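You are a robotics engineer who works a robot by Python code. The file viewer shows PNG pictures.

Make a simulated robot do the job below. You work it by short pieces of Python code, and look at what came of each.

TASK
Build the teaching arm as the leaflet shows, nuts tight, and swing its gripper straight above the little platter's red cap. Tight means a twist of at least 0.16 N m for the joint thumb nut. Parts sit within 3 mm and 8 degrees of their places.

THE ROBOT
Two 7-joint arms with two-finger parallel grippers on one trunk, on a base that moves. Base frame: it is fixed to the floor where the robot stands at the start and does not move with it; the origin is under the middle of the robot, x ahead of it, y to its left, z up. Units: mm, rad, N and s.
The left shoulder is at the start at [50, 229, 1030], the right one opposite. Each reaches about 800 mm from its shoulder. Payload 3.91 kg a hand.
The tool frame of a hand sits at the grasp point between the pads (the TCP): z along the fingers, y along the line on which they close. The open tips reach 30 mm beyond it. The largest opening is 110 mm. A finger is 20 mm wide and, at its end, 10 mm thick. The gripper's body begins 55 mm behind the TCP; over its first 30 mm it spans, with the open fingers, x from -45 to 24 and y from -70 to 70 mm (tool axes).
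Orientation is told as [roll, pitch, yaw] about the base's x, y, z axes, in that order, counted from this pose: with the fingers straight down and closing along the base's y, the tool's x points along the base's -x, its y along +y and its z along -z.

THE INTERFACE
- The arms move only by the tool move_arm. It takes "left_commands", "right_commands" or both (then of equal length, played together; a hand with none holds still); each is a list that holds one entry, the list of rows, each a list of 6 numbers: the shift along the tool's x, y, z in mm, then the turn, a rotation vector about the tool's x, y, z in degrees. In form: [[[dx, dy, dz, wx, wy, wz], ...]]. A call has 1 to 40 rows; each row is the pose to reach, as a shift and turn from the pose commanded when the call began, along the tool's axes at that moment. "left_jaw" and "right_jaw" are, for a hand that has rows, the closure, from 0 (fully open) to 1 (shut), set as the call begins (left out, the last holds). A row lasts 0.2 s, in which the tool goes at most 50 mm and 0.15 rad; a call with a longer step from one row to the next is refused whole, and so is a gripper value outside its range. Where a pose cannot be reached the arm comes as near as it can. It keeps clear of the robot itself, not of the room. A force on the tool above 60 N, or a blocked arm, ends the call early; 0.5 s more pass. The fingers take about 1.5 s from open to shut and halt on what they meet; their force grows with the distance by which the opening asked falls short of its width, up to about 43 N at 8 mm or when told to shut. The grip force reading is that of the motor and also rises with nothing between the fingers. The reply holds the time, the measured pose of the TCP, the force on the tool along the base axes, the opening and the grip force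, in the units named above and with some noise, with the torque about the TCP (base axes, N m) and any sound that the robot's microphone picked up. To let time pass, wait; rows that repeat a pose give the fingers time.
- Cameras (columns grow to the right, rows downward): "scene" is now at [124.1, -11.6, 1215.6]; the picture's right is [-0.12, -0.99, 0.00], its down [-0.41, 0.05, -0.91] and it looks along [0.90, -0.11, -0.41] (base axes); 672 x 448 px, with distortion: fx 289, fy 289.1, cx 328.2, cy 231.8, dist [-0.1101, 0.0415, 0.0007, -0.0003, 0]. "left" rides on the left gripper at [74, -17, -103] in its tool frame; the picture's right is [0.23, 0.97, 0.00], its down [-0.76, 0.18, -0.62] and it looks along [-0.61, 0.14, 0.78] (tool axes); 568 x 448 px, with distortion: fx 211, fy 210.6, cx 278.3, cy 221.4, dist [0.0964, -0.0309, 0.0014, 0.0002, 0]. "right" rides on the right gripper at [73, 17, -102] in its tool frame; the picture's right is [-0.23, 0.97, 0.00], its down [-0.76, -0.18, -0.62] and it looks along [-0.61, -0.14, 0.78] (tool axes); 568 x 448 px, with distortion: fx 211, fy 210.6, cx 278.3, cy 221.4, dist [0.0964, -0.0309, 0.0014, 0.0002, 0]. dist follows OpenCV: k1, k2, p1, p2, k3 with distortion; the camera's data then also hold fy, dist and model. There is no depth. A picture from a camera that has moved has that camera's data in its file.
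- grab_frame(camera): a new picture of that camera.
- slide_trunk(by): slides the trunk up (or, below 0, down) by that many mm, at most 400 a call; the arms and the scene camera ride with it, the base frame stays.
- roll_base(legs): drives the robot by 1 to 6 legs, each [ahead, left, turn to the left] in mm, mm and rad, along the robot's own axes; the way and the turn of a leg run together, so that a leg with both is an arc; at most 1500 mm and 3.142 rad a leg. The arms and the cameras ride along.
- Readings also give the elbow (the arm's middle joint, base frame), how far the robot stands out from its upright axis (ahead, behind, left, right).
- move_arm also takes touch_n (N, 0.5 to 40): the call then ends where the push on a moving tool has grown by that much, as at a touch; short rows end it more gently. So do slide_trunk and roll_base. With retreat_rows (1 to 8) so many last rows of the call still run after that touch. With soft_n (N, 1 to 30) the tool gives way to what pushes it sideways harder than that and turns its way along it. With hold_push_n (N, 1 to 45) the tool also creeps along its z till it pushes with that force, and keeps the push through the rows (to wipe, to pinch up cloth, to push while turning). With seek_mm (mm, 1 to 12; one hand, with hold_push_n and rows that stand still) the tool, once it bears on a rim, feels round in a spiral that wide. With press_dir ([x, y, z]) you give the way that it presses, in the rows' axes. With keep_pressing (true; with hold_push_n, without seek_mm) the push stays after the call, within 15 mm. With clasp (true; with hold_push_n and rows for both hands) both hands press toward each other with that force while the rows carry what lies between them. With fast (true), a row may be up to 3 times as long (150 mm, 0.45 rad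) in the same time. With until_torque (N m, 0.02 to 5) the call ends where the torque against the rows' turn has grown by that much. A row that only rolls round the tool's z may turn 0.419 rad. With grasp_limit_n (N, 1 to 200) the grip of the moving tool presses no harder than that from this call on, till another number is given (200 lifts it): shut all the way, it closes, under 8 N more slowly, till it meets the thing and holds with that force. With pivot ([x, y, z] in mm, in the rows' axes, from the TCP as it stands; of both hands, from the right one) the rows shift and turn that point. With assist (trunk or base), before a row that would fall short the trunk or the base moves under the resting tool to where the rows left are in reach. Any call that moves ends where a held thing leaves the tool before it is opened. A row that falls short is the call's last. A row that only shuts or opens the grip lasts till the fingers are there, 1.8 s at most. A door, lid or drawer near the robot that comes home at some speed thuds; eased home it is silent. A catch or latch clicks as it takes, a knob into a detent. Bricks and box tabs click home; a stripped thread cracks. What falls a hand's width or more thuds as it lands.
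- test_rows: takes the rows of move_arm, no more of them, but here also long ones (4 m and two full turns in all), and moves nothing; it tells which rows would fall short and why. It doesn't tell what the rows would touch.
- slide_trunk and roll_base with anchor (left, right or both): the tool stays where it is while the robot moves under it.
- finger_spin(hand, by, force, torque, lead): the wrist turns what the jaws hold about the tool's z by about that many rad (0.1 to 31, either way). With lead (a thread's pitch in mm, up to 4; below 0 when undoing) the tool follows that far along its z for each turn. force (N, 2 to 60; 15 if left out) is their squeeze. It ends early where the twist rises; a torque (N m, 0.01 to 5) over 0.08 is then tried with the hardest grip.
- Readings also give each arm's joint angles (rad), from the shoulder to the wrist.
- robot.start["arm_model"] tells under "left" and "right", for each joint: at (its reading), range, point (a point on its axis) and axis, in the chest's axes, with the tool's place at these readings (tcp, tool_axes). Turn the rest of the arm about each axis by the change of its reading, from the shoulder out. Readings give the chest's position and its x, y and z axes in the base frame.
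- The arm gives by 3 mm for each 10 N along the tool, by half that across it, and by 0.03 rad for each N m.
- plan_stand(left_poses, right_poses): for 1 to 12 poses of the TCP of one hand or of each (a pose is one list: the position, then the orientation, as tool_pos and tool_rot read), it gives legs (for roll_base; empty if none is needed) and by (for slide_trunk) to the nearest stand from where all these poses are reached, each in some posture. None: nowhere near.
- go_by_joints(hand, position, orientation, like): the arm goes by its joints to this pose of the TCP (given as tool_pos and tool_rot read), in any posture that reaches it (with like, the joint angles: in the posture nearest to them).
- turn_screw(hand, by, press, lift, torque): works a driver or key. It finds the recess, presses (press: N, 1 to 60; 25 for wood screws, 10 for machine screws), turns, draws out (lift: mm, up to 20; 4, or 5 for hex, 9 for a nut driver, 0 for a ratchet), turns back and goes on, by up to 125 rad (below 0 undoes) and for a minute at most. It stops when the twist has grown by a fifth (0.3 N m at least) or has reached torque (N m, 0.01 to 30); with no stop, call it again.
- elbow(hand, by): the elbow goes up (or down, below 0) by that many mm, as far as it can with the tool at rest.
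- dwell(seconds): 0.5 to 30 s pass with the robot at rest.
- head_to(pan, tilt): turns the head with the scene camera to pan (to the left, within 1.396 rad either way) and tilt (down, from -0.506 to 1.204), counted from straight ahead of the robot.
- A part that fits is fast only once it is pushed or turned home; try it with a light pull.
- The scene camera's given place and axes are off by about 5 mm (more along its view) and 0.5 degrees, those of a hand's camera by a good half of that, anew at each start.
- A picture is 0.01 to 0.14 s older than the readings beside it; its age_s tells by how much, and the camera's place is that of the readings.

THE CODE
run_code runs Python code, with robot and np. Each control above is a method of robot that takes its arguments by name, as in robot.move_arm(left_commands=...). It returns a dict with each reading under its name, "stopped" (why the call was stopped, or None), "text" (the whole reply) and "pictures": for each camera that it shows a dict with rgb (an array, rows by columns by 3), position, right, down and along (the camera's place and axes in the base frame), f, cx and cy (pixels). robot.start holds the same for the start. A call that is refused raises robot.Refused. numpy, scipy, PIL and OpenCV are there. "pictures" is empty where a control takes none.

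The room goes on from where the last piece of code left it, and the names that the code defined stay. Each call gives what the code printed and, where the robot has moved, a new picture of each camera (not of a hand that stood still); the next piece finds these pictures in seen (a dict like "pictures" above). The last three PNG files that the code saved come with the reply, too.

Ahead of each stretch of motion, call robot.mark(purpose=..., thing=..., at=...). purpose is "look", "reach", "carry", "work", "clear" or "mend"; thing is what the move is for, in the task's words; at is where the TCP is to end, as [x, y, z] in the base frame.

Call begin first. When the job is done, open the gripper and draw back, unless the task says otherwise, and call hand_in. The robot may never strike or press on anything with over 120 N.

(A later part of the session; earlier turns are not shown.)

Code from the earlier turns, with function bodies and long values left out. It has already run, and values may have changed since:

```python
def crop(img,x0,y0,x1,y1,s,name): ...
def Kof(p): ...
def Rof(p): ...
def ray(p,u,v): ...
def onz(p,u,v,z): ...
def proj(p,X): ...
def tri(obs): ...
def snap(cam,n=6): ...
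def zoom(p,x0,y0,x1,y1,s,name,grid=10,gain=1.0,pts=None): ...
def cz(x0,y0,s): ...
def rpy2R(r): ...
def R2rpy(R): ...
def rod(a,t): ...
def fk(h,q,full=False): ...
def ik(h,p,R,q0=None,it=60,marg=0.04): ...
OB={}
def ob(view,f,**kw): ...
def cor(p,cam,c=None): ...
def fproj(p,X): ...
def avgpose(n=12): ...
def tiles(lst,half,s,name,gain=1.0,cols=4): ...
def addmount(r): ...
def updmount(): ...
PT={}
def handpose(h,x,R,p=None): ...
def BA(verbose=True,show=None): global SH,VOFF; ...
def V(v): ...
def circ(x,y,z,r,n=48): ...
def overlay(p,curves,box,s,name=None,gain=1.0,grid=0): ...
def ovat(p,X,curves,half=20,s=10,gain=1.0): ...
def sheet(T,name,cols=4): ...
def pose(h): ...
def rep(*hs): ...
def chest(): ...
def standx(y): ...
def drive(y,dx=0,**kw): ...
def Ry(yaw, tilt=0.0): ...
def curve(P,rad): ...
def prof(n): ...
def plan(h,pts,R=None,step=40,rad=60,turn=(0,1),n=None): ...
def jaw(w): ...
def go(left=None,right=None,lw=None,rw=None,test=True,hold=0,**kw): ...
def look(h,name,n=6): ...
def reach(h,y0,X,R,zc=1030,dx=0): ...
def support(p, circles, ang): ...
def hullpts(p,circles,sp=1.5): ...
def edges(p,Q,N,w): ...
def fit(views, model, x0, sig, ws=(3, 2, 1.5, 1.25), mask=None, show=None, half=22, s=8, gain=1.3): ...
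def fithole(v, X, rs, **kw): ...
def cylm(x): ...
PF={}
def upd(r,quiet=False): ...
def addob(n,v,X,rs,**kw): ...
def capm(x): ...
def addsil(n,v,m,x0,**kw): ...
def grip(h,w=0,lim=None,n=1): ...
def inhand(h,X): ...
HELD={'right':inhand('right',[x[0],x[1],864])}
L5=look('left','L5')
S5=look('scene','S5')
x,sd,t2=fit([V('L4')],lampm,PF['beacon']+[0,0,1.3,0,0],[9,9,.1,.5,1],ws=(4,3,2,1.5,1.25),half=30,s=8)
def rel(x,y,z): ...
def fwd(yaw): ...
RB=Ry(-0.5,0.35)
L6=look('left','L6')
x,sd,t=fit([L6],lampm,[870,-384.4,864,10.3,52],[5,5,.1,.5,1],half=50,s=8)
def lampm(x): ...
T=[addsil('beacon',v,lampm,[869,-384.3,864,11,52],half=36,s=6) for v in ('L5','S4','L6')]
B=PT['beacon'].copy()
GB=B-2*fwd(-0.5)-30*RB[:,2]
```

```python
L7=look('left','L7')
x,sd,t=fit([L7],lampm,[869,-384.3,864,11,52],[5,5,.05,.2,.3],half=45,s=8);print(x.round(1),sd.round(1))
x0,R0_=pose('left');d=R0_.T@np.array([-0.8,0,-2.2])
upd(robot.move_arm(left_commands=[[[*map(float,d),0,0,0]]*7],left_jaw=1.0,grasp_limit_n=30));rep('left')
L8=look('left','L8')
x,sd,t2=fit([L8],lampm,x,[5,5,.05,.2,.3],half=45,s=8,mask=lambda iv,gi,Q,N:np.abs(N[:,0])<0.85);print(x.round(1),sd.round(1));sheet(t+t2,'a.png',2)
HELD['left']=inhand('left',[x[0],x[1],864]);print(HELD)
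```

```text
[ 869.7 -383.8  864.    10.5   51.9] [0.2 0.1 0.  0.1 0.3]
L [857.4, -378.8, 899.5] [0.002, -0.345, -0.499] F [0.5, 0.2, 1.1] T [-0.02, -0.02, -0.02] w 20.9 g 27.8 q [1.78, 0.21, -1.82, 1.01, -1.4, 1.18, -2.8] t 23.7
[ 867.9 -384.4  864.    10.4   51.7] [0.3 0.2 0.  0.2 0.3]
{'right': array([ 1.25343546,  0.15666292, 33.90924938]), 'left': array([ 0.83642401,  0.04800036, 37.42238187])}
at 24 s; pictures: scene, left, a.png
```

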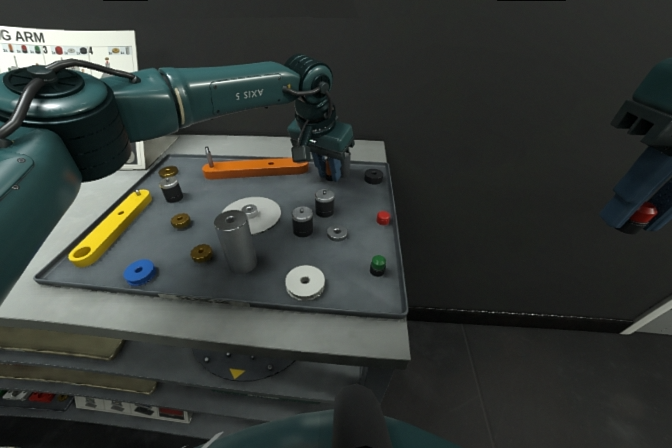

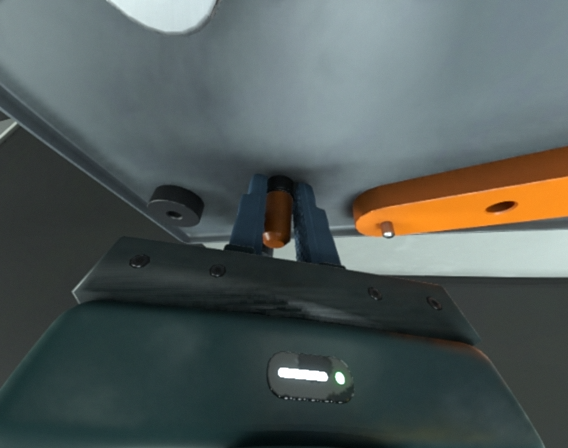

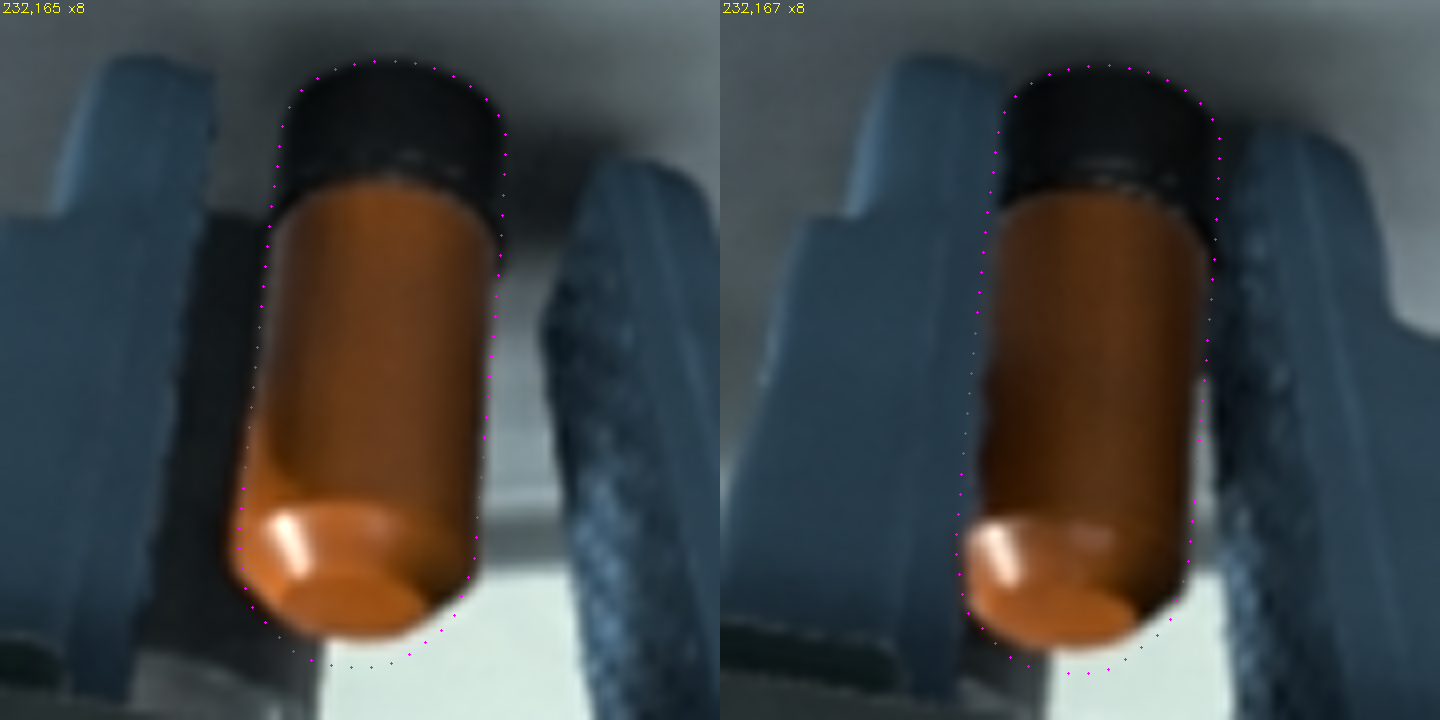

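```python
robot.mark(purpose='carry',thing='orange beacon and red lamp',at=[767,232,901])
x,R=pose('left')
go(left=dict(pts=[x-110*R[:,2]-10*fwd(-0.5),rel(400,200,1070)],R=Ry(-0.3,0.35),turn=(0.25,1)))
drive(290);rep()
S7=look('scene','S7');L9=look('left','L9');R9=look('right','R9')
zoom(S7,150,110,430,330,6,'a.png',10)
```

```text
L [629.3, -223.0, 1068.6] [-0.001, -0.349, -0.306] F [-0.3, -0.2, -1.4] T [-0.01, 0.01, 0.01] w 20.9 g 27.3 q [2.34, 0.93, -1.72, 2.0, -1.21, 1.57, -2.33] t 26.4
base [252.3, 275.5, 1029.3] [0.9989, -0.0464, 0.0]
L [663.6, 454.7, 1070.9] [0.0, -0.35, -0.314] F [0.6, -0.7, 0.7] T [0.01, -0.01, 0.0] w 20.9 g 27.6 q [2.34, 0.94, -1.72, 2.0, -1.21, 1.57, -2.33] t 32.7
R [581.7, -9.6, 1051.2] [-0.001, -0.002, -0.102] F [0.4, 0.3, 0.3] T [0.0, 0.02, -0.01] w 20.5 g 28.9 q [2.36, 1.08, -1.76, 2.0, -1.02, 1.87, -2.11] t 32.7
at 33 s; pictures: scene, right, left, a.png
```

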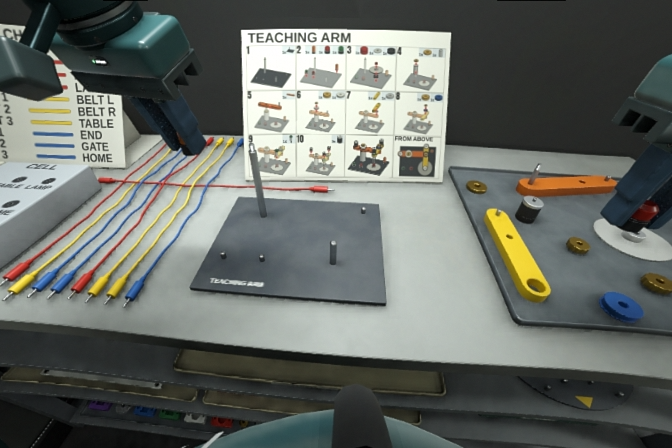

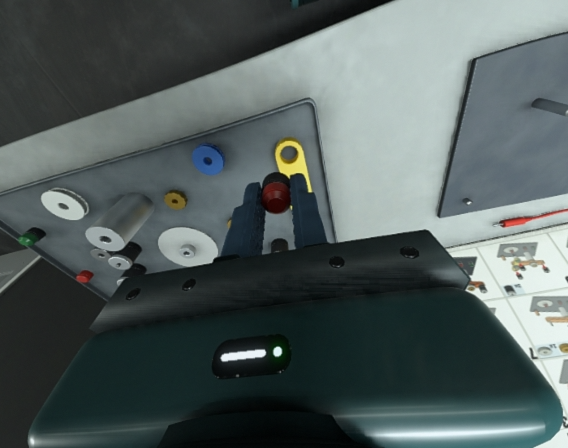

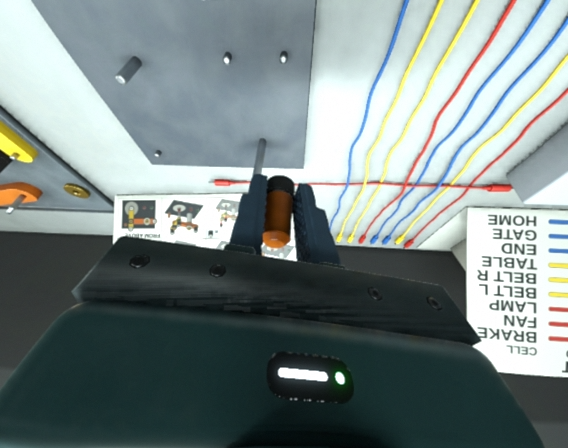

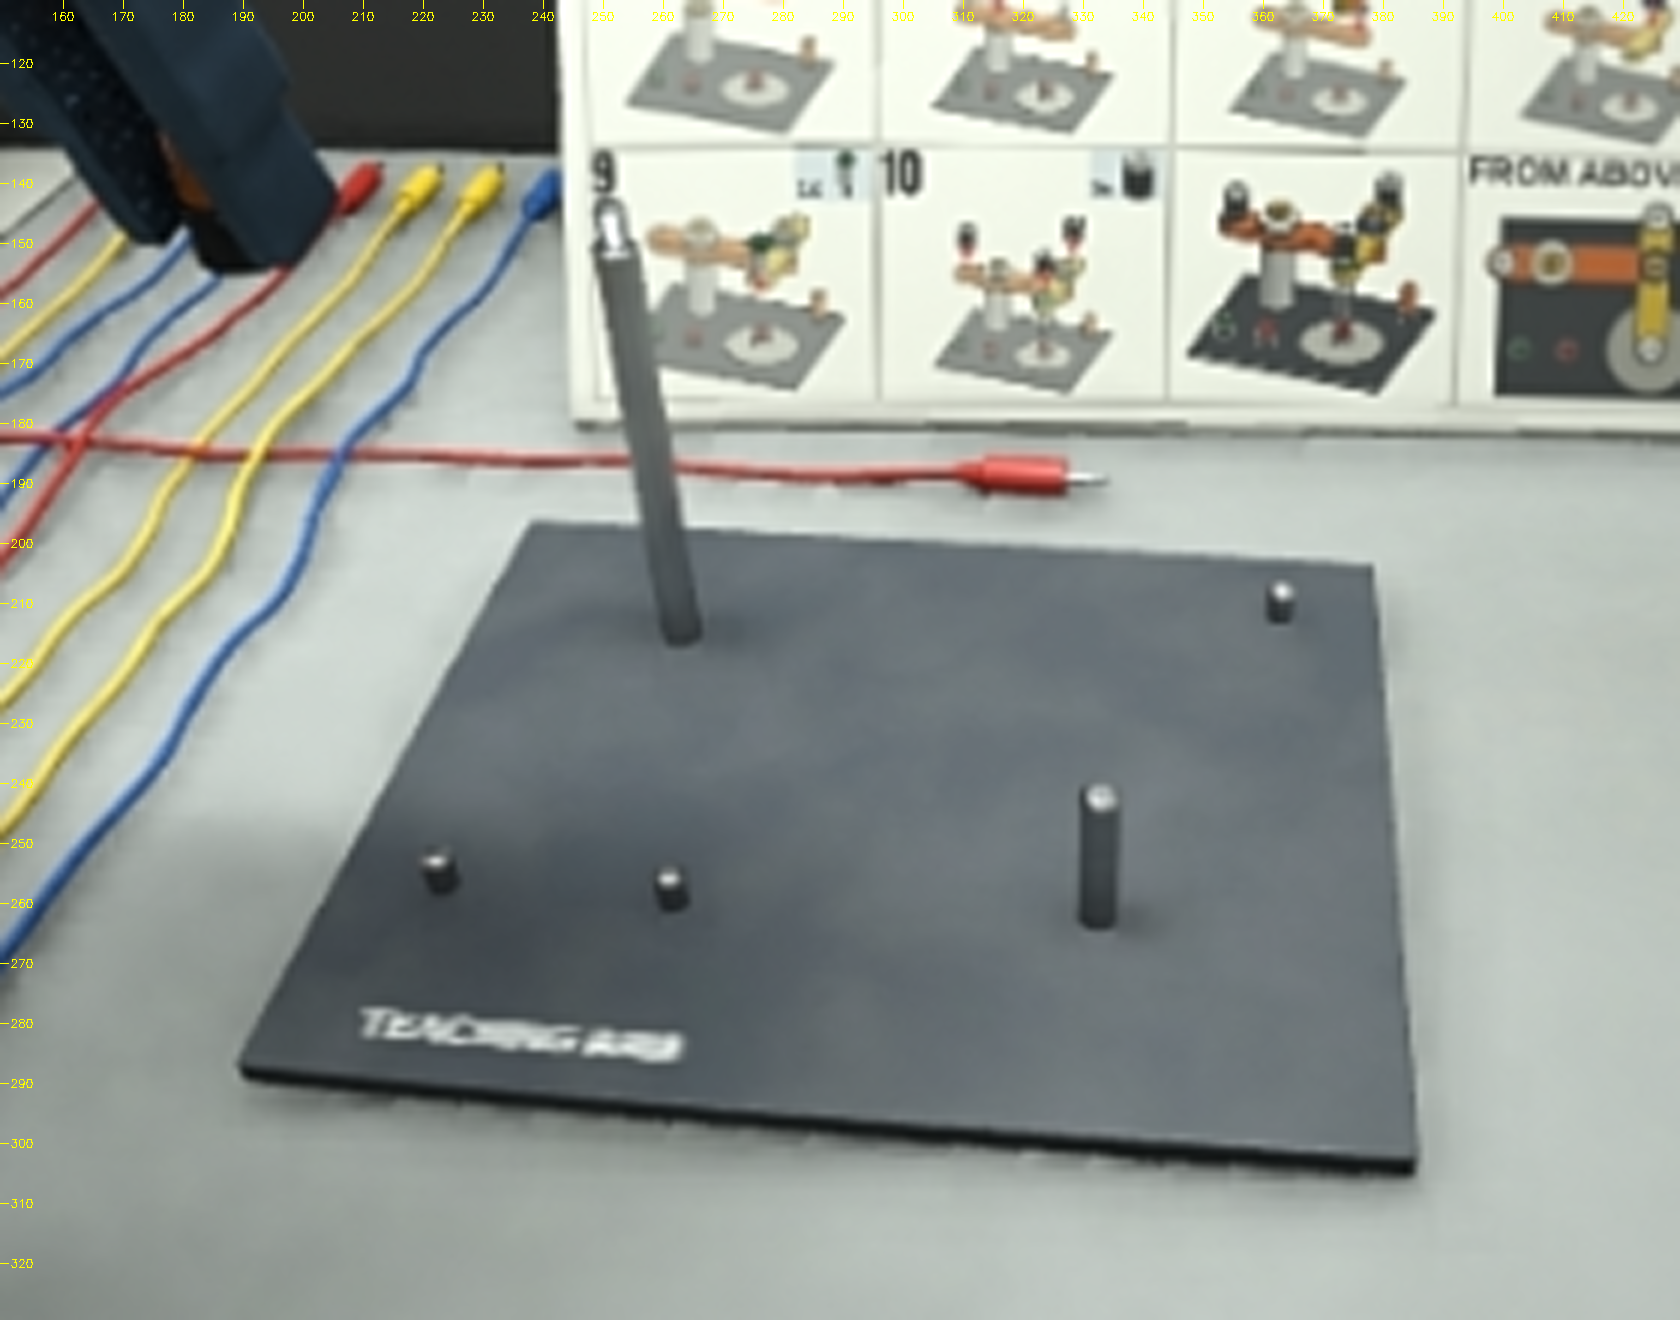

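```python
S7=look('scene','S7',20)
zoom(S7,238,42,348,185,11,'a.png',0)
zoom(S7,342,42,452,185,11,'b.png',0)
def pinm(x):
    X,Y,z0,r,h=x;return [[(X,Y,z0,r),(X,Y,z0+h-1.2,r),(X,Y,z0+h,r-1.2)]]
T=[]
for n,r_,h_ in (('pinG',4,11),('pinR',4,11),('pinO',4,11),('shaft',4.5,42)):
    vs=['S7','L9','L1','S1']+(['R9','R1'] if n in('pinO','shaft') else [])
    x,sd,t=fit([V(v) for v in vs],pinm,[*PT[n][:2],867.5,r_,h_],[4,4,2,1,3],half=16,s=6);T+=t;print(n,x.round(1),sd.round(1));PF[n]=x
sheet(T,'c.png',7)
```

```text
pinG [658.4 444.5 869.    3.4   5.3] [0.3 0.3 0.6 0.2 0.9]
pinR [655.4 384.5 869.2   3.2   9.6] [0.3 0.2 0.6 0.2 1. ]
pinO [778.1 228.7 868.9   3.6   5.3] [0.3 0.2 0.5 0.2 0.7]
shaft [655.6 279.8 868.9   4.8  38.5] [0.1 0.1 0.3 0.1 0.5]
at 33 s; pictures: a.png, b.png, c.png
```

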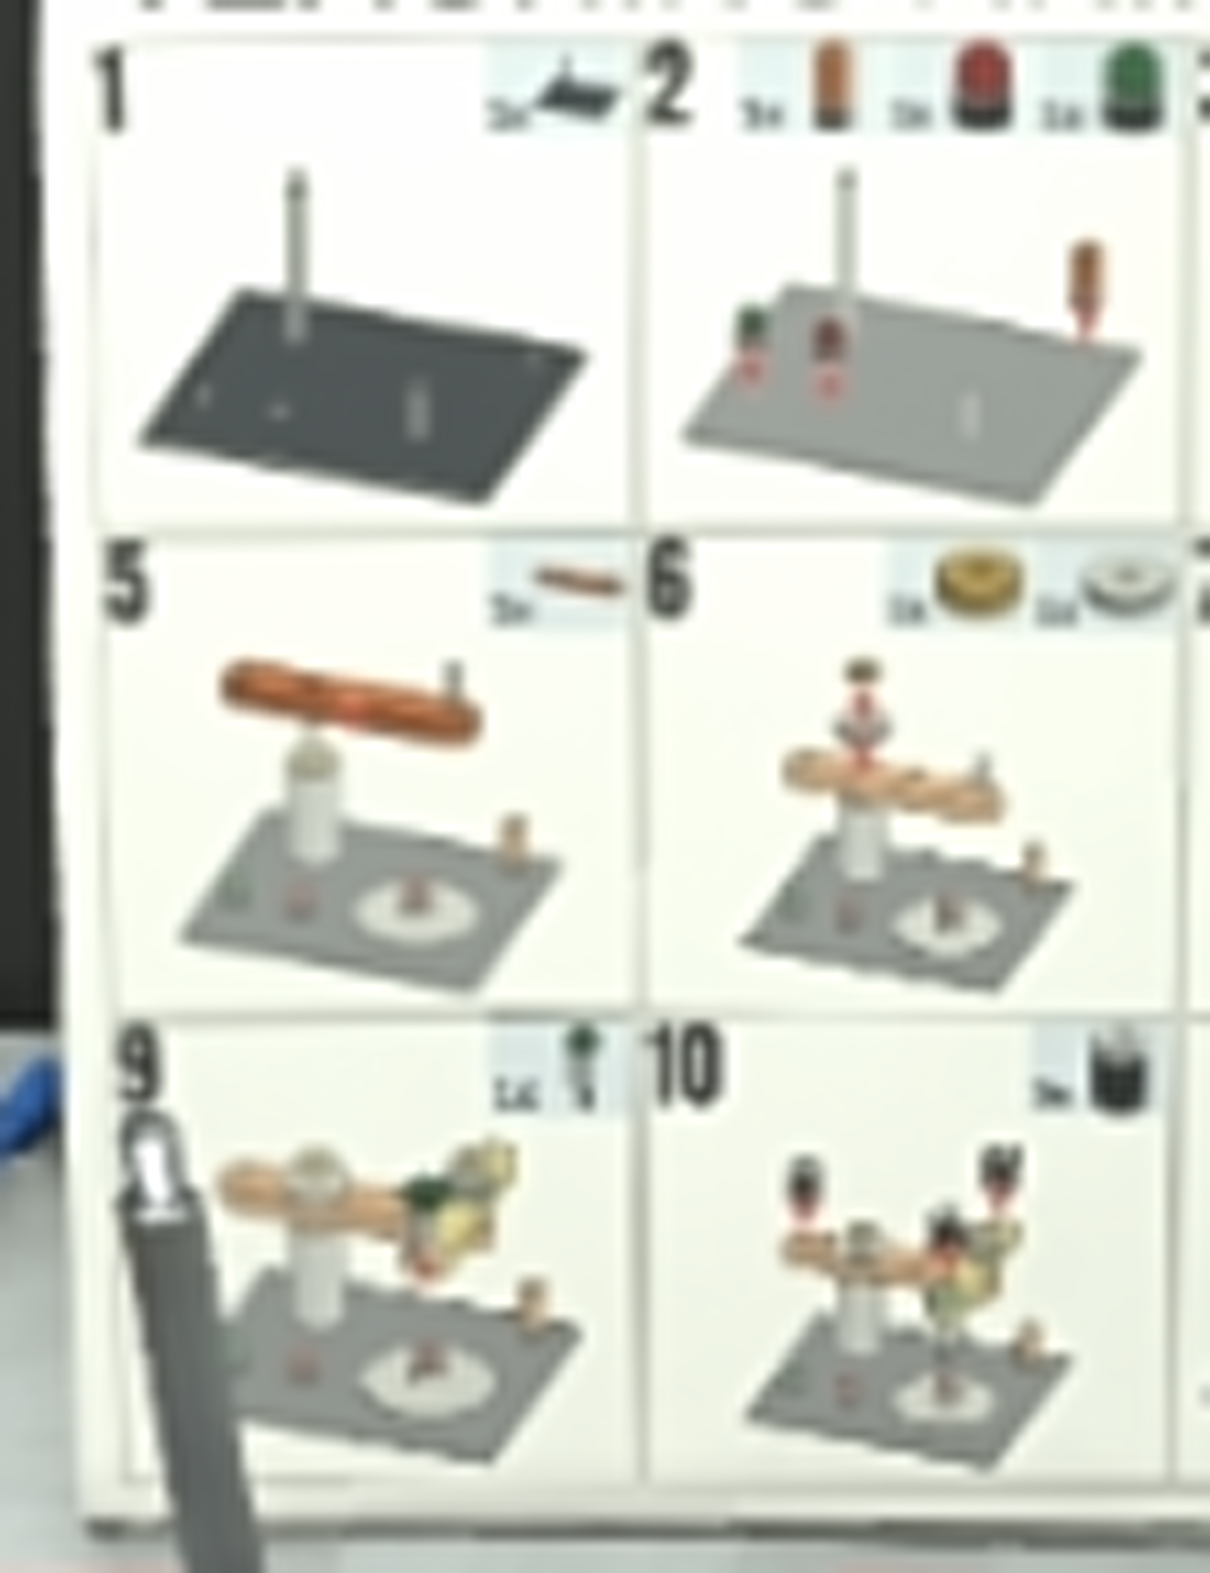

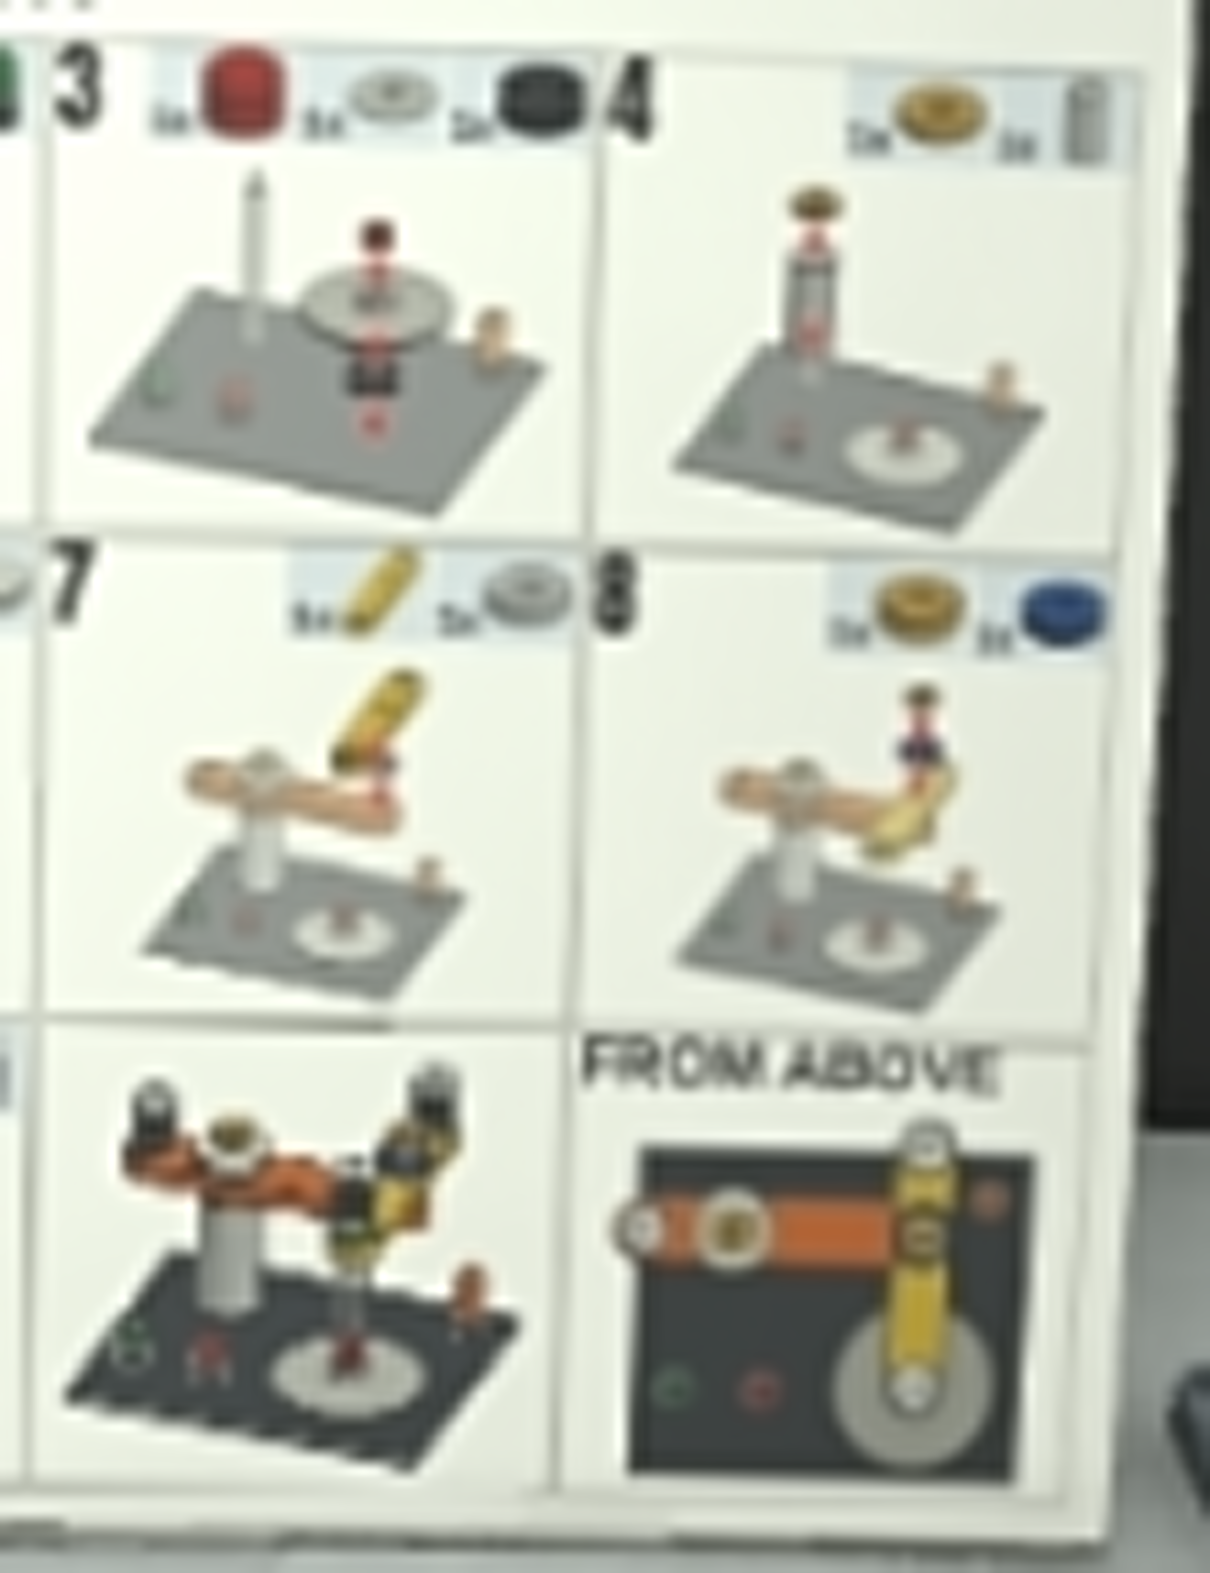

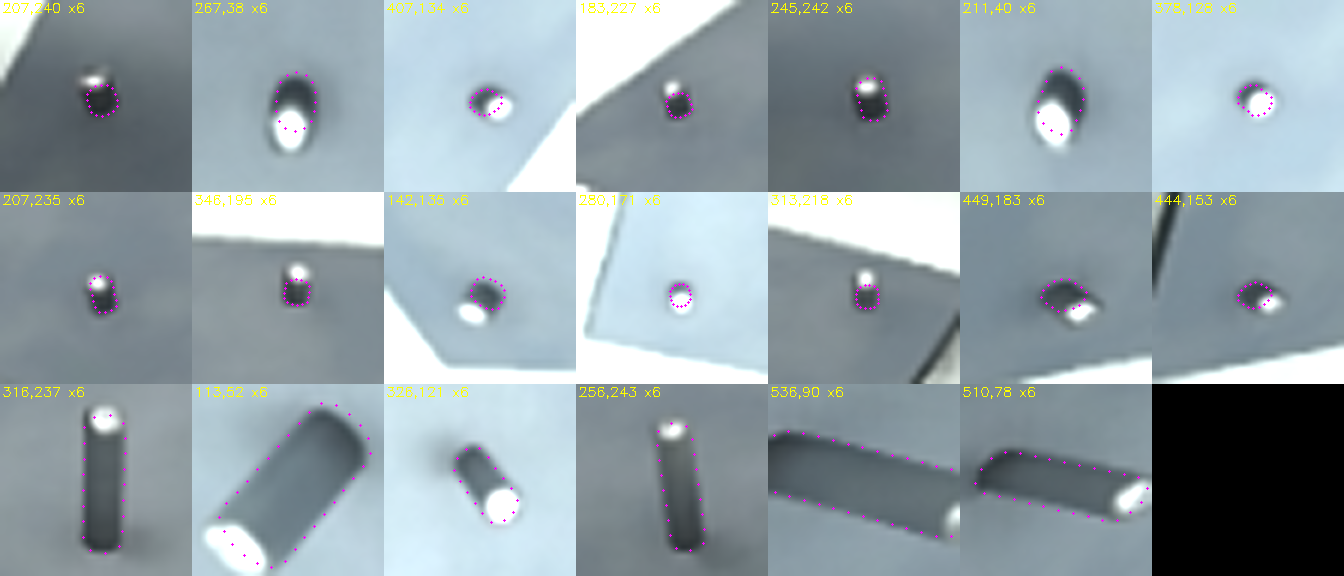

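```python
ZP=868.5
def pinmask(p,X,h):
    a=fproj(p,[X[0],X[1],X[2]])[0];b=fproj(p,[X[0],X[1],X[2]+h])[0];d=(b-a)/np.linalg.norm(b-a)
    return lambda iv,gi,Q,N:((Q-b)@d<-1.0)
def addpin(n,v,X,r,h,rec=True,half=20,s=8,**kw):
    p=V(v);x,sd,t=fit([p],pinm,[X[0],X[1],X[2],r,h],[4,4,.02,.25,.02],mask=pinmask(p,X,h),half=half,s=s,**kw)
    if rec: OB.setdefault(n,{})[v]=tuple(fproj(p,x[:3])[0])
    print(n,v,x.round(1),sd[:2].round(2));return x,t[0]
def tcp_for(h,X,R): return np.array(X)-R@HELD[h]
RBo=Ry(-0.3,0.345)
p=tcp_for('left',[778,228.7,905],RBo)
robot.mark(purpose='carry',thing='orange beacon',at=(p-[0,0,36]).round().tolist())
go(left=dict(pts=[[720,270,1060],p+[0,0,50],p],R=RBo))
L10=look('left','L10');S10=look('scene','S10')
T=[]
for v in ('L10','S7','R9','L9'): T.append(addpin('bO',v,[778,228.7,ZP],3.8,11)[1])
for v in ('L10','S7','R9','L9','L1','R1'): T.append(addpin('bS',v,[655.6,279.8,ZP],4.9,41)[1])
for v in ('S7','L9','S1'): T.append(addpin('bR',v,[655.4,384.3,ZP],3.8,11)[1])
for v in ('S7','L9','S1'): T.append(addpin('bG',v,[658.4,444.3,ZP],3.8,11)[1])
sheet(T,'a.png',5)
```

```text
L [767.3, 232.8, 935.7] [0.004, -0.343, -0.305] F [0.3, 0.2, 0.2] T [0.01, 0.01, -0.02] w 20.9 g 27.8 q [2.0, 0.19, -1.85, 1.5, -1.43, 1.24, -2.11] t 35.2
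bO L10 [777.6 229.8 868.5   3.8  11. ] [0.58 0.19]
bO S7 [778.3 229.  868.5   3.8  11. ] [1.11 0.54]
bO R9 [779.5 229.  868.5   3.8  11. ] [0.67 0.56]
bO L9 [780.  226.3 868.5   3.8  11. ] [0.7  0.74]
Traceback (most recent call last):
  File "code35", line 18, in <module>
    for v in ('L10','S7','R9','L9','L1','R1'): T.append(addpin('bS',v,[655.6,279.8,ZP],4.9,41)[1])
                                                        ~~~~~~^^^^^^^^^^^^^^^^^^^^^^^^^^^^^^^^
  File "code35", line 7, in addpin
    p=V(v);x,sd,t=fit([p],pinm,[X[0],X[1],X[2],r,h],[4,4,.02,.25,.02],mask=pinmask(p,X,h),half=half,s=s,**kw)
                  ~~~^^^^^^^^^^^^^^^^^^^^^^^^^^^^^^^^^^^^^^^^^^^^^^^^^^^^^^^^^^^^^^^^^^^^^^^^^^^^^^^^^^^^^^^^
  File "code20", line 43, in fit
    c=overlay(p,[],(u-half,v-half,u+half,v+half),s,gain=gain)
  File "code17", line 7, in overlay
    c=np.clip(cv2.resize(pad[y0+P:y1+P,x0+P:x1+P],None,fx=s,fy=s,interpolation=cv2.INTER_CUBIC)*gain,0,255).astype(np.uint8).copy()
              ~~~~~~~~~~^^^^^^^^^^^^^^^^^^^^^^^^^^^^^^^^^^^^^^^^^^^^^^^^^^^^^^^^^^^^^^^^^^^^^^^
cv2.error: OpenCV(4.12.0) /io/opencv/modules/imgproc/src/resize.cpp:4208: error: (-215:Assertion failed) !ssize.empty() in function 'resize'
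at 35 s; pictures: scene, left
```

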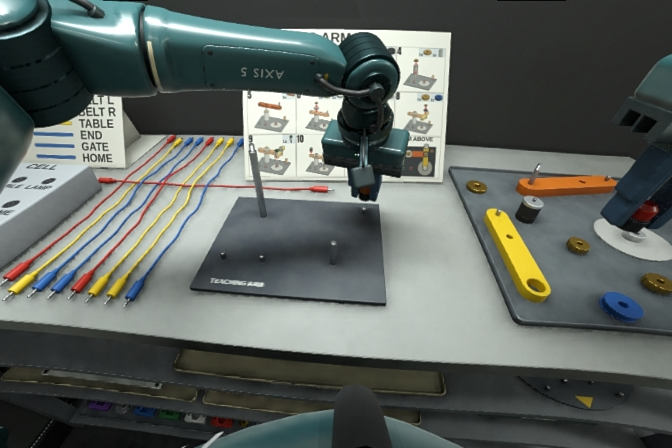

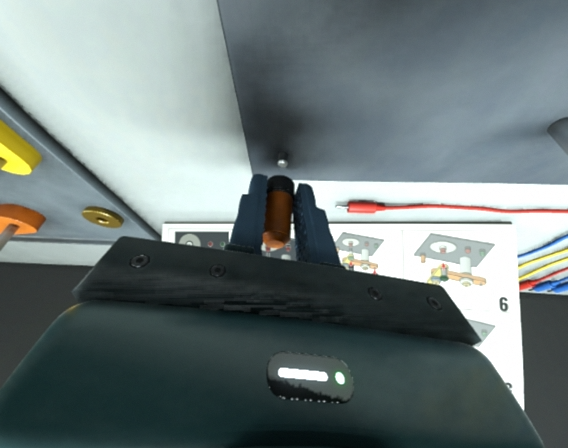

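```python
OB.get('bS',{}).pop('L10',None);OB['bO'].pop('L9')
for v in ('S7','R9','L9','L1','R1'): T.append(addpin('bS',v,[655.6,279.8,ZP],4.9,41)[1])
for v in ('S7','L9','S1'): T.append(addpin('bR',v,[655.4,384.3,ZP],3.8,11)[1])
for v in ('S7','L9','S1'): T.append(addpin('bG',v,[658.4,444.3,ZP],3.8,11)[1])
sheet(T,'a.png',5)
T=[]
for v in ('L10','L9'): T.append(addob('bwash',v,PT['bwash'],(18,6),half=30,s=8))
x0,R0_=pose('left');c=x0+R0_@HELD['left']
T.append(ovat(L10,c,[circ(*c,10.5),circ(778,229,ZP,3.8),circ(778,229,ZP+11,2.6)],half=30,s=8,gain=1.4))
T.append(ovat(V('L8'),[868,-384.4,864],[circ(867.9,-384.4,864,10.5)],half=30,s=8,gain=1.4))
sheet(T,'b.png',2)
```

```text
bS S7 [655.9 279.9 868.5   4.7  41. ] [0.73 0.19]
bS R9 [656.  280.  868.5   4.9  41. ] [0.21 0.35]
bS L9 [656.7 277.7 868.5   4.9  41. ] [0.19 0.33]
bS L1 [655.4 280.1 868.5   4.8  41. ] [0.52 0.66]
bS R1 [655.2 280.4 868.5   4.9  41. ] [0.29 0.55]
bR S7 [656.3 385.4 868.5   3.8  11. ] [0.8  0.51]
bR L9 [656.8 383.7 868.5   3.8  11. ] [0.36 0.33]
bR S1 [655.4 385.5 868.5   3.8  11. ] [0.87 0.88]
bG S7 [659.4 445.3 868.5   3.8  11. ] [0.78 0.57]
bG L9 [659.8 444.1 868.5   3.8  11. ] [0.39 0.3 ]
bG S1 [658.2 445.2 868.5   3.8  11. ] [0.9  1.03]
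bwash L10 [878.6 -11.7  20.8   4.8]
bwash L9 [882.2 -18.6  20.7   5.2]
at 35 s; pictures: a.png, b.png
```

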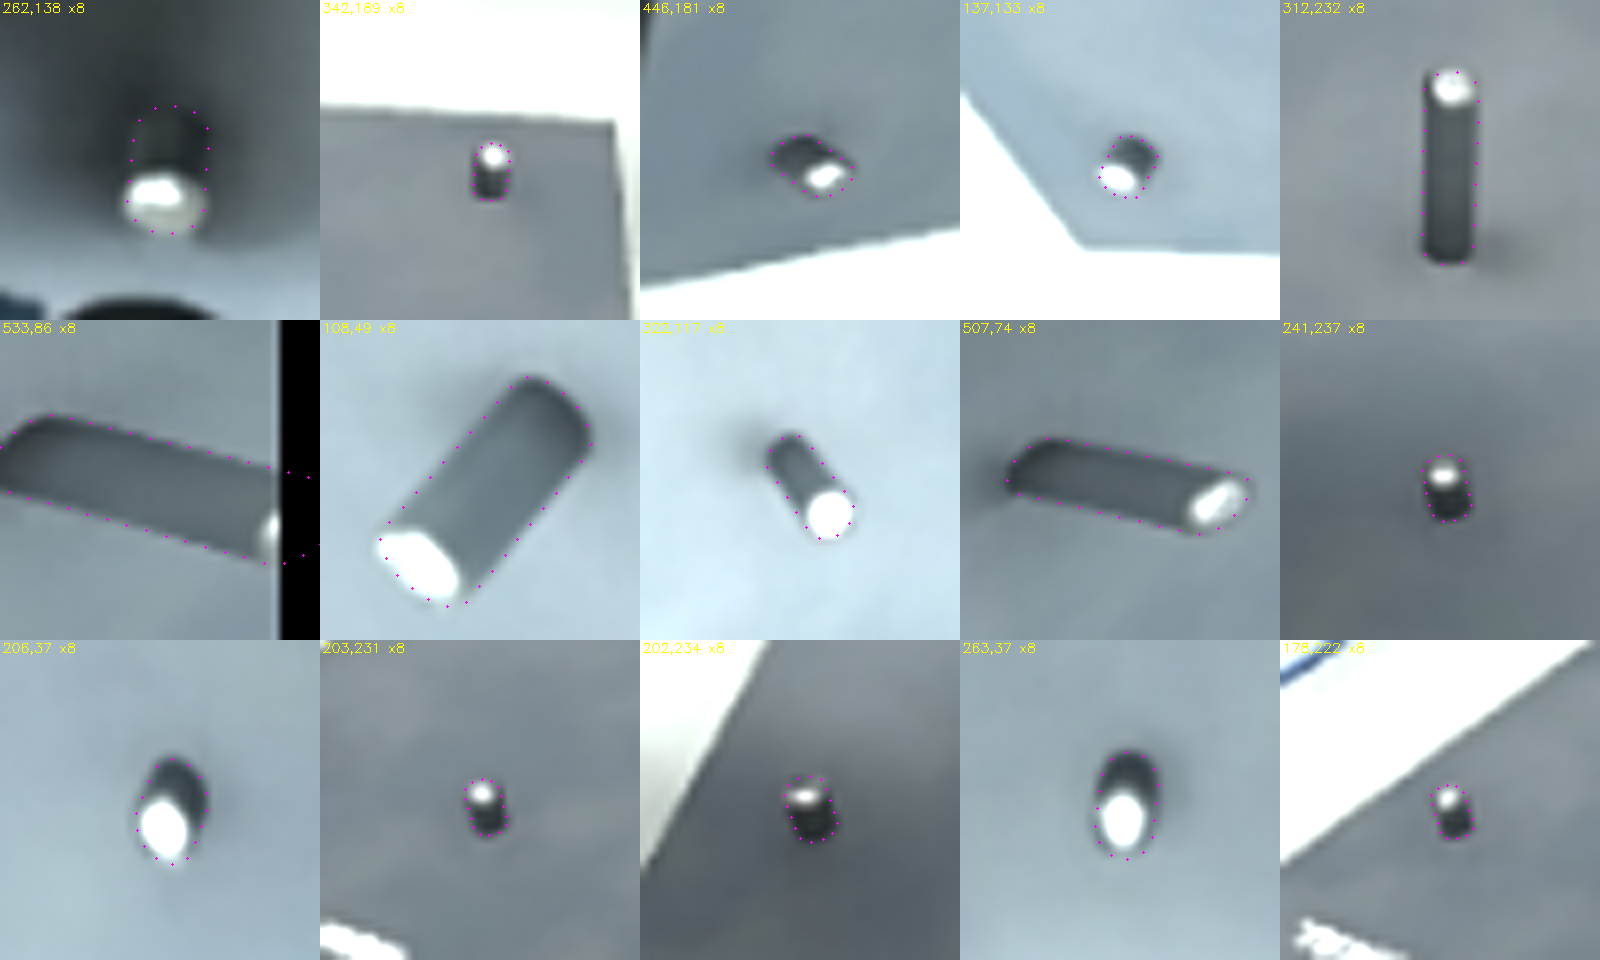

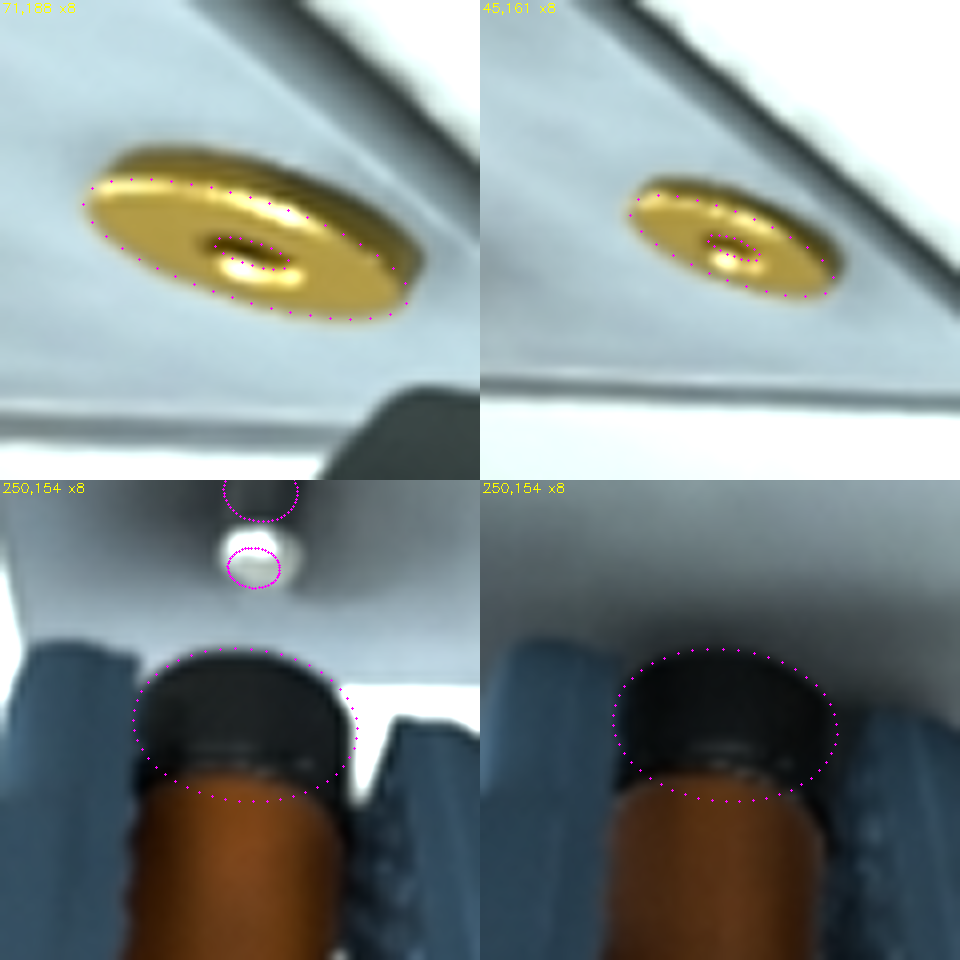

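```python
def where(h):
    x,R=pose(h);return x+R@HELD[h]
def shift(h,d,n=3,hold=0,ease=True,**kw):
    x,R=pose(h);v=R.T@np.array(d,float);u=prof(n) if ease else np.arange(1,n+1)/n
    rows=[[*map(float,v*k),0,0,0] for k in u];rows+=[rows[-1]]*hold
    r=upd(robot.move_arm(**{h+'_commands':[rows]},**kw));rep(h)
    if HELD.get(h) is not None: print('   part at',where(h).round(1))
    return r
tg=np.array([777.7,229.6,0])
print(where('left'))
shift('left',tg+[0,0,883]-where('left'),n=3)
e=tg-where('left');e[2]=0;print('err',e)
L11=look('left','L11')
```

```text
[778.61265819 229.44576698 900.17663502]
L [765.4, 233.0, 920.0] [0.004, -0.343, -0.305] F [1.0, -0.6, -0.7] T [0.01, 0.01, 0.0] w 20.9 g 27.6 q [1.98, 0.19, -1.88, 1.52, -1.45, 1.2, -2.09] t 36.3
   part at [776.7 229.6 884.5]
err [ 0.98734181 -0.04576698  0.        ]
at 36 s; pictures: scene, left
```

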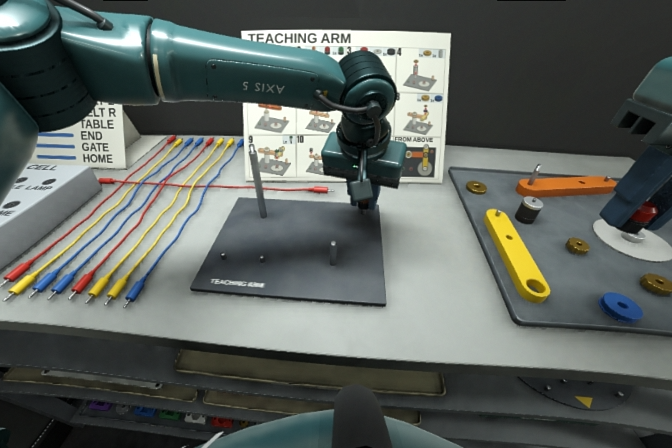

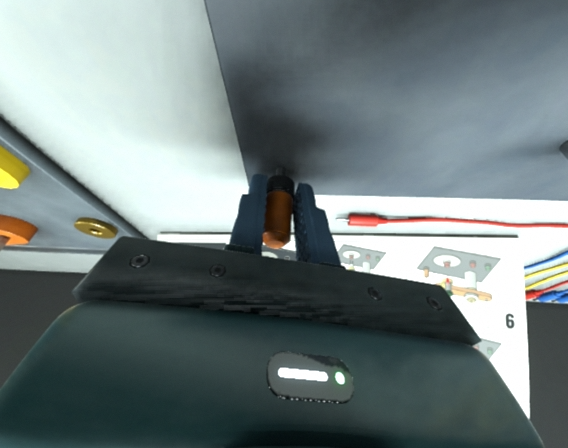

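```python
robot.mark(purpose='work',thing='orange beacon',at=[766,233,904])
def path(h,ds,hold=0,**kw):
    x,R=pose(h);rows=[[*map(float,R.T@np.array(d,float)),0,0,0] for d in ds];rows+=[rows[-1]]*hold
    r=upd(robot.move_arm(**{h+'_commands':[rows]},**kw));rep(h)
    if HELD.get(h) is not None: print('   part at',where(h).round(1))
    return r
path('left',[[0.8,0,-2]]+[[0.8,0,-z] for z in (4.5,7,9.5,12,14.5,17,19)],touch_n=5)
```

```text
!! stopped in row 8 (left hand): the force on the tool changed by as much as was asked; the commanded pose now lies on the row's line, as far along as the tool got ['heard: snap', "stopped in row 8 (left hand): the force on the tool changed by as much as was asked; the commanded pose now lies on the row's line, as far along as the tool got"]
L [766.3, 233.0, 905.6] [0.002, -0.343, -0.305] F [0.5, -0.1, 0.3] T [-0.02, -0.02, 0.0] w 20.9 g 26.9 q [1.96, 0.19, -1.9, 1.53, -1.48, 1.18, -2.07] t 38.6
   part at [777.6 229.6 870.1]
at 39 s; pictures: scene, left
```

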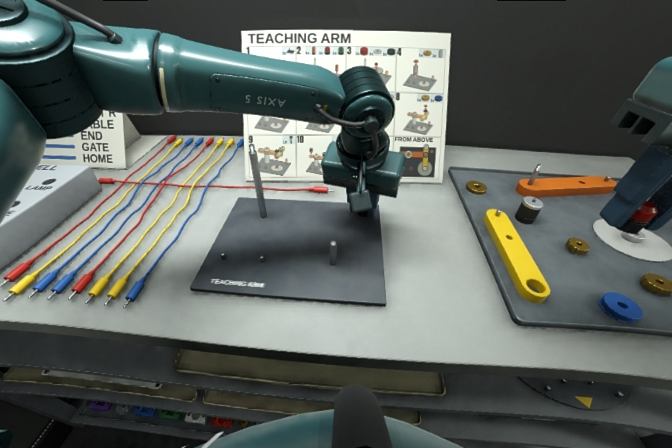

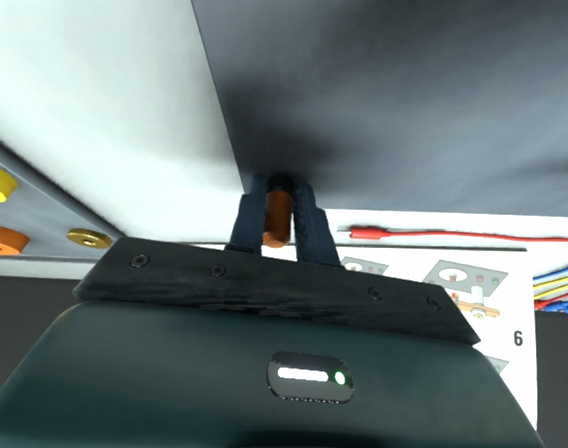

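```python
def press(h,f,n=5,seek=None,**kw):
    x,R=pose(h);a=dict(hold_push_n=f,**kw)
    if R[2,2]>-0.998: a['press_dir']=[float(v) for v in R.T@np.array([0,0,-1.])]
    if seek:a['seek_mm']=seek
    r=upd(robot.move_arm(**{h+'_commands':[[[0]*6]*n]},**a));rep(h)
    if HELD.get(h) is not None: print('   part at',where(h).round(1))
    return r
press('left',12)
```

```text
L [766.2, 233.1, 905.5] [-0.002, -0.352, -0.304] F [-3.5, -0.6, 12.4] T [-0.02, -0.06, -0.01] w 20.9 g 27.2 q [1.96, 0.19, -1.9, 1.53, -1.48, 1.17, -2.07] t 39.7
   part at [777.8 229.4 870.1]
at 40 s; pictures: scene
```

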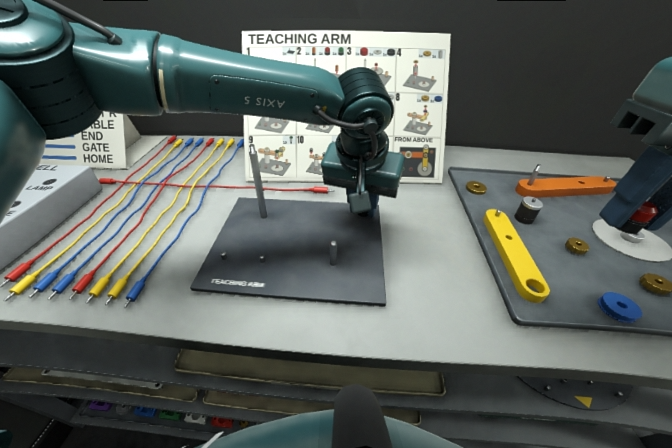

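```python
shift('left',[0,0,4.4],n=2,hold=2)
```

```text
L [766.3, 233.0, 905.6] [0.0, -0.346, -0.303] F [-2.2, 1.2, 4.7] T [-0.05, -0.04, 0.0] w 20.9 g 27.8 q [1.96, 0.19, -1.9, 1.53, -1.48, 1.17, -2.07] t 40.6
   part at [777.7 229.5 870.1]
at 41 s; pictures: scene
```

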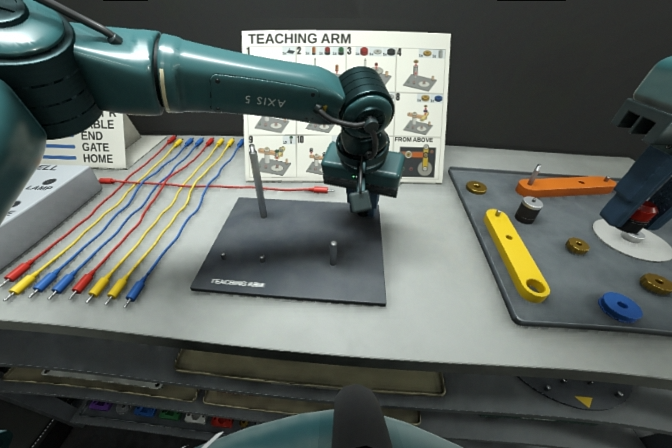

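```python
shift('left',[0.8,0,4.0],n=2,hold=2)
```

```text
L [766.6, 232.9, 905.7] [0.002, -0.335, -0.303] F [-4.4, 0.5, -3.3] T [-0.02, 0.11, 0.02] w 20.9 g 27.3 q [1.96, 0.19, -1.9, 1.52, -1.47, 1.18, -2.08] t 41.5
   part at [777.6 229.6 870.1]
at 42 s; pictures: scene
```

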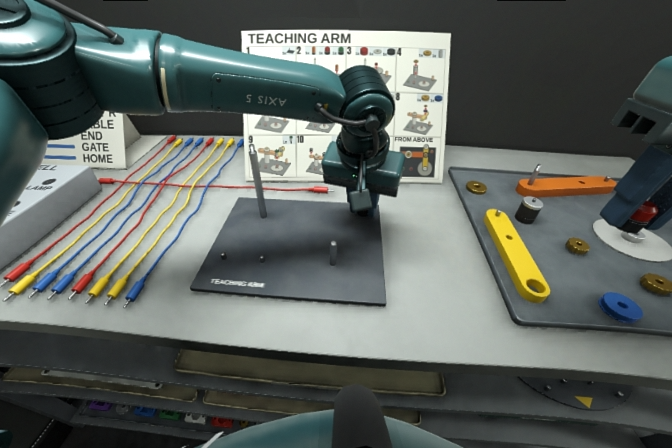

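```python
def go(left=None,right=None,lw=None,rw=None,test=True,hold=0,**kw):
    sp={h:dict(s) for h,s in (('left',left),('right',right)) if s is not None}
    dl={h:s.pop('delay',0) for h,s in sp.items()}
    rows={h:[[0.]*6]*dl[h]+plan(h,**s) for h,s in sp.items()};n=max(len(v) for v in rows.values())
    a={h+'_commands':[v+[v[-1]]*(n-len(v)+hold)] for h,v in rows.items()}
    if test:
        t=robot.test_rows(**a)['text']
        if 'every row is in reach' not in t or 'short' in t or test=='only':
            print('TEST:',t)
            if test=='only': return
            if test!='force': raise RuntimeError('not moved')
    if lw is not None:a['left_jaw']=jaw(lw)
    if rw is not None:a['right_jaw']=jaw(rw)
    r=upd(robot.move_arm(**a,**kw));rep(*sp)
    for h in sp:
        if HELD.get(h) is not None: print('   ',h,'part at',where(h).round(1))
    return r
robot.mark(purpose='clear',thing='orange beacon',at=rel(350,370,1070).round().tolist())
grip('left',38);HELD['left']=None
x,R=pose('left')
go(left=dict(pts=[x-170*R[:,2],rel(350,370,1070)],R=Ry(0.1),turn=(0.25,1),rad=90))
Rr=Ry(-0.1)
p=tcp_for('right',[655.4,384.5,903],Rr)
robot.mark(purpose='carry',thing='red lamp',at=(p-[0,0,33]).round().tolist())
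go(right=dict(pts=[p+[0,-20,90],p],R=Rr,rad=90))
R12=look('right','R12');S12=look('scene','S12')
T=[addpin('bR','R12',[655.4,384.5,ZP+1],3.8,11,half=30)[1],addpin('bG','R12',[658.4,444.5,ZP+1],3.8,11,half=30)[1],addpin('bS','R12',[655.6,279.8,ZP+1],4.9,41,half=30)[1]]
c=where('right');T.append(ovat(R12,c,[circ(*c,11)],half=30,s=8,gain=1.4));sheet(T,'a.png',4)
```

```text
L [766.6, 232.9, 905.8] [0.001, -0.338, -0.303] F [-0.4, 0.3, 0.5] T [0.01, 0.03, 0.01] w 38.1 g 0.2 q [1.96, 0.19, -1.9, 1.52, -1.47, 1.18, -2.08] t 42.5
L [618.7, 628.8, 1069.5] [-0.006, -0.004, 0.105] F [0.2, 0.5, 0.4] T [0.03, 0.01, 0.01] w 38.1 g 0.1 q [2.52, 1.24, -1.92, 1.84, -1.12, 2.01, -2.34] t 46.4
R [657.2, 385.8, 934.0] [-0.001, -0.002, -0.102] F [0.1, 0.1, 0.5] T [-0.01, 0.0, 0.01] w 20.5 g 28.2 q [2.03, -0.16, -1.8, 1.31, -1.04, 1.42, -1.71] t 49.7
    right part at [656.  386.  900.1]
bR R12 [655.7 386.  869.5   3.9  11. ] [0.81 0.34]
bG R12 [658.5 445.3 869.5   3.8  11. ] [0.32 0.2 ]
bS R12 [656.  282.  869.5   4.8  41. ] [0.19 0.31]
at 50 s; pictures: scene, right, left, a.png
```

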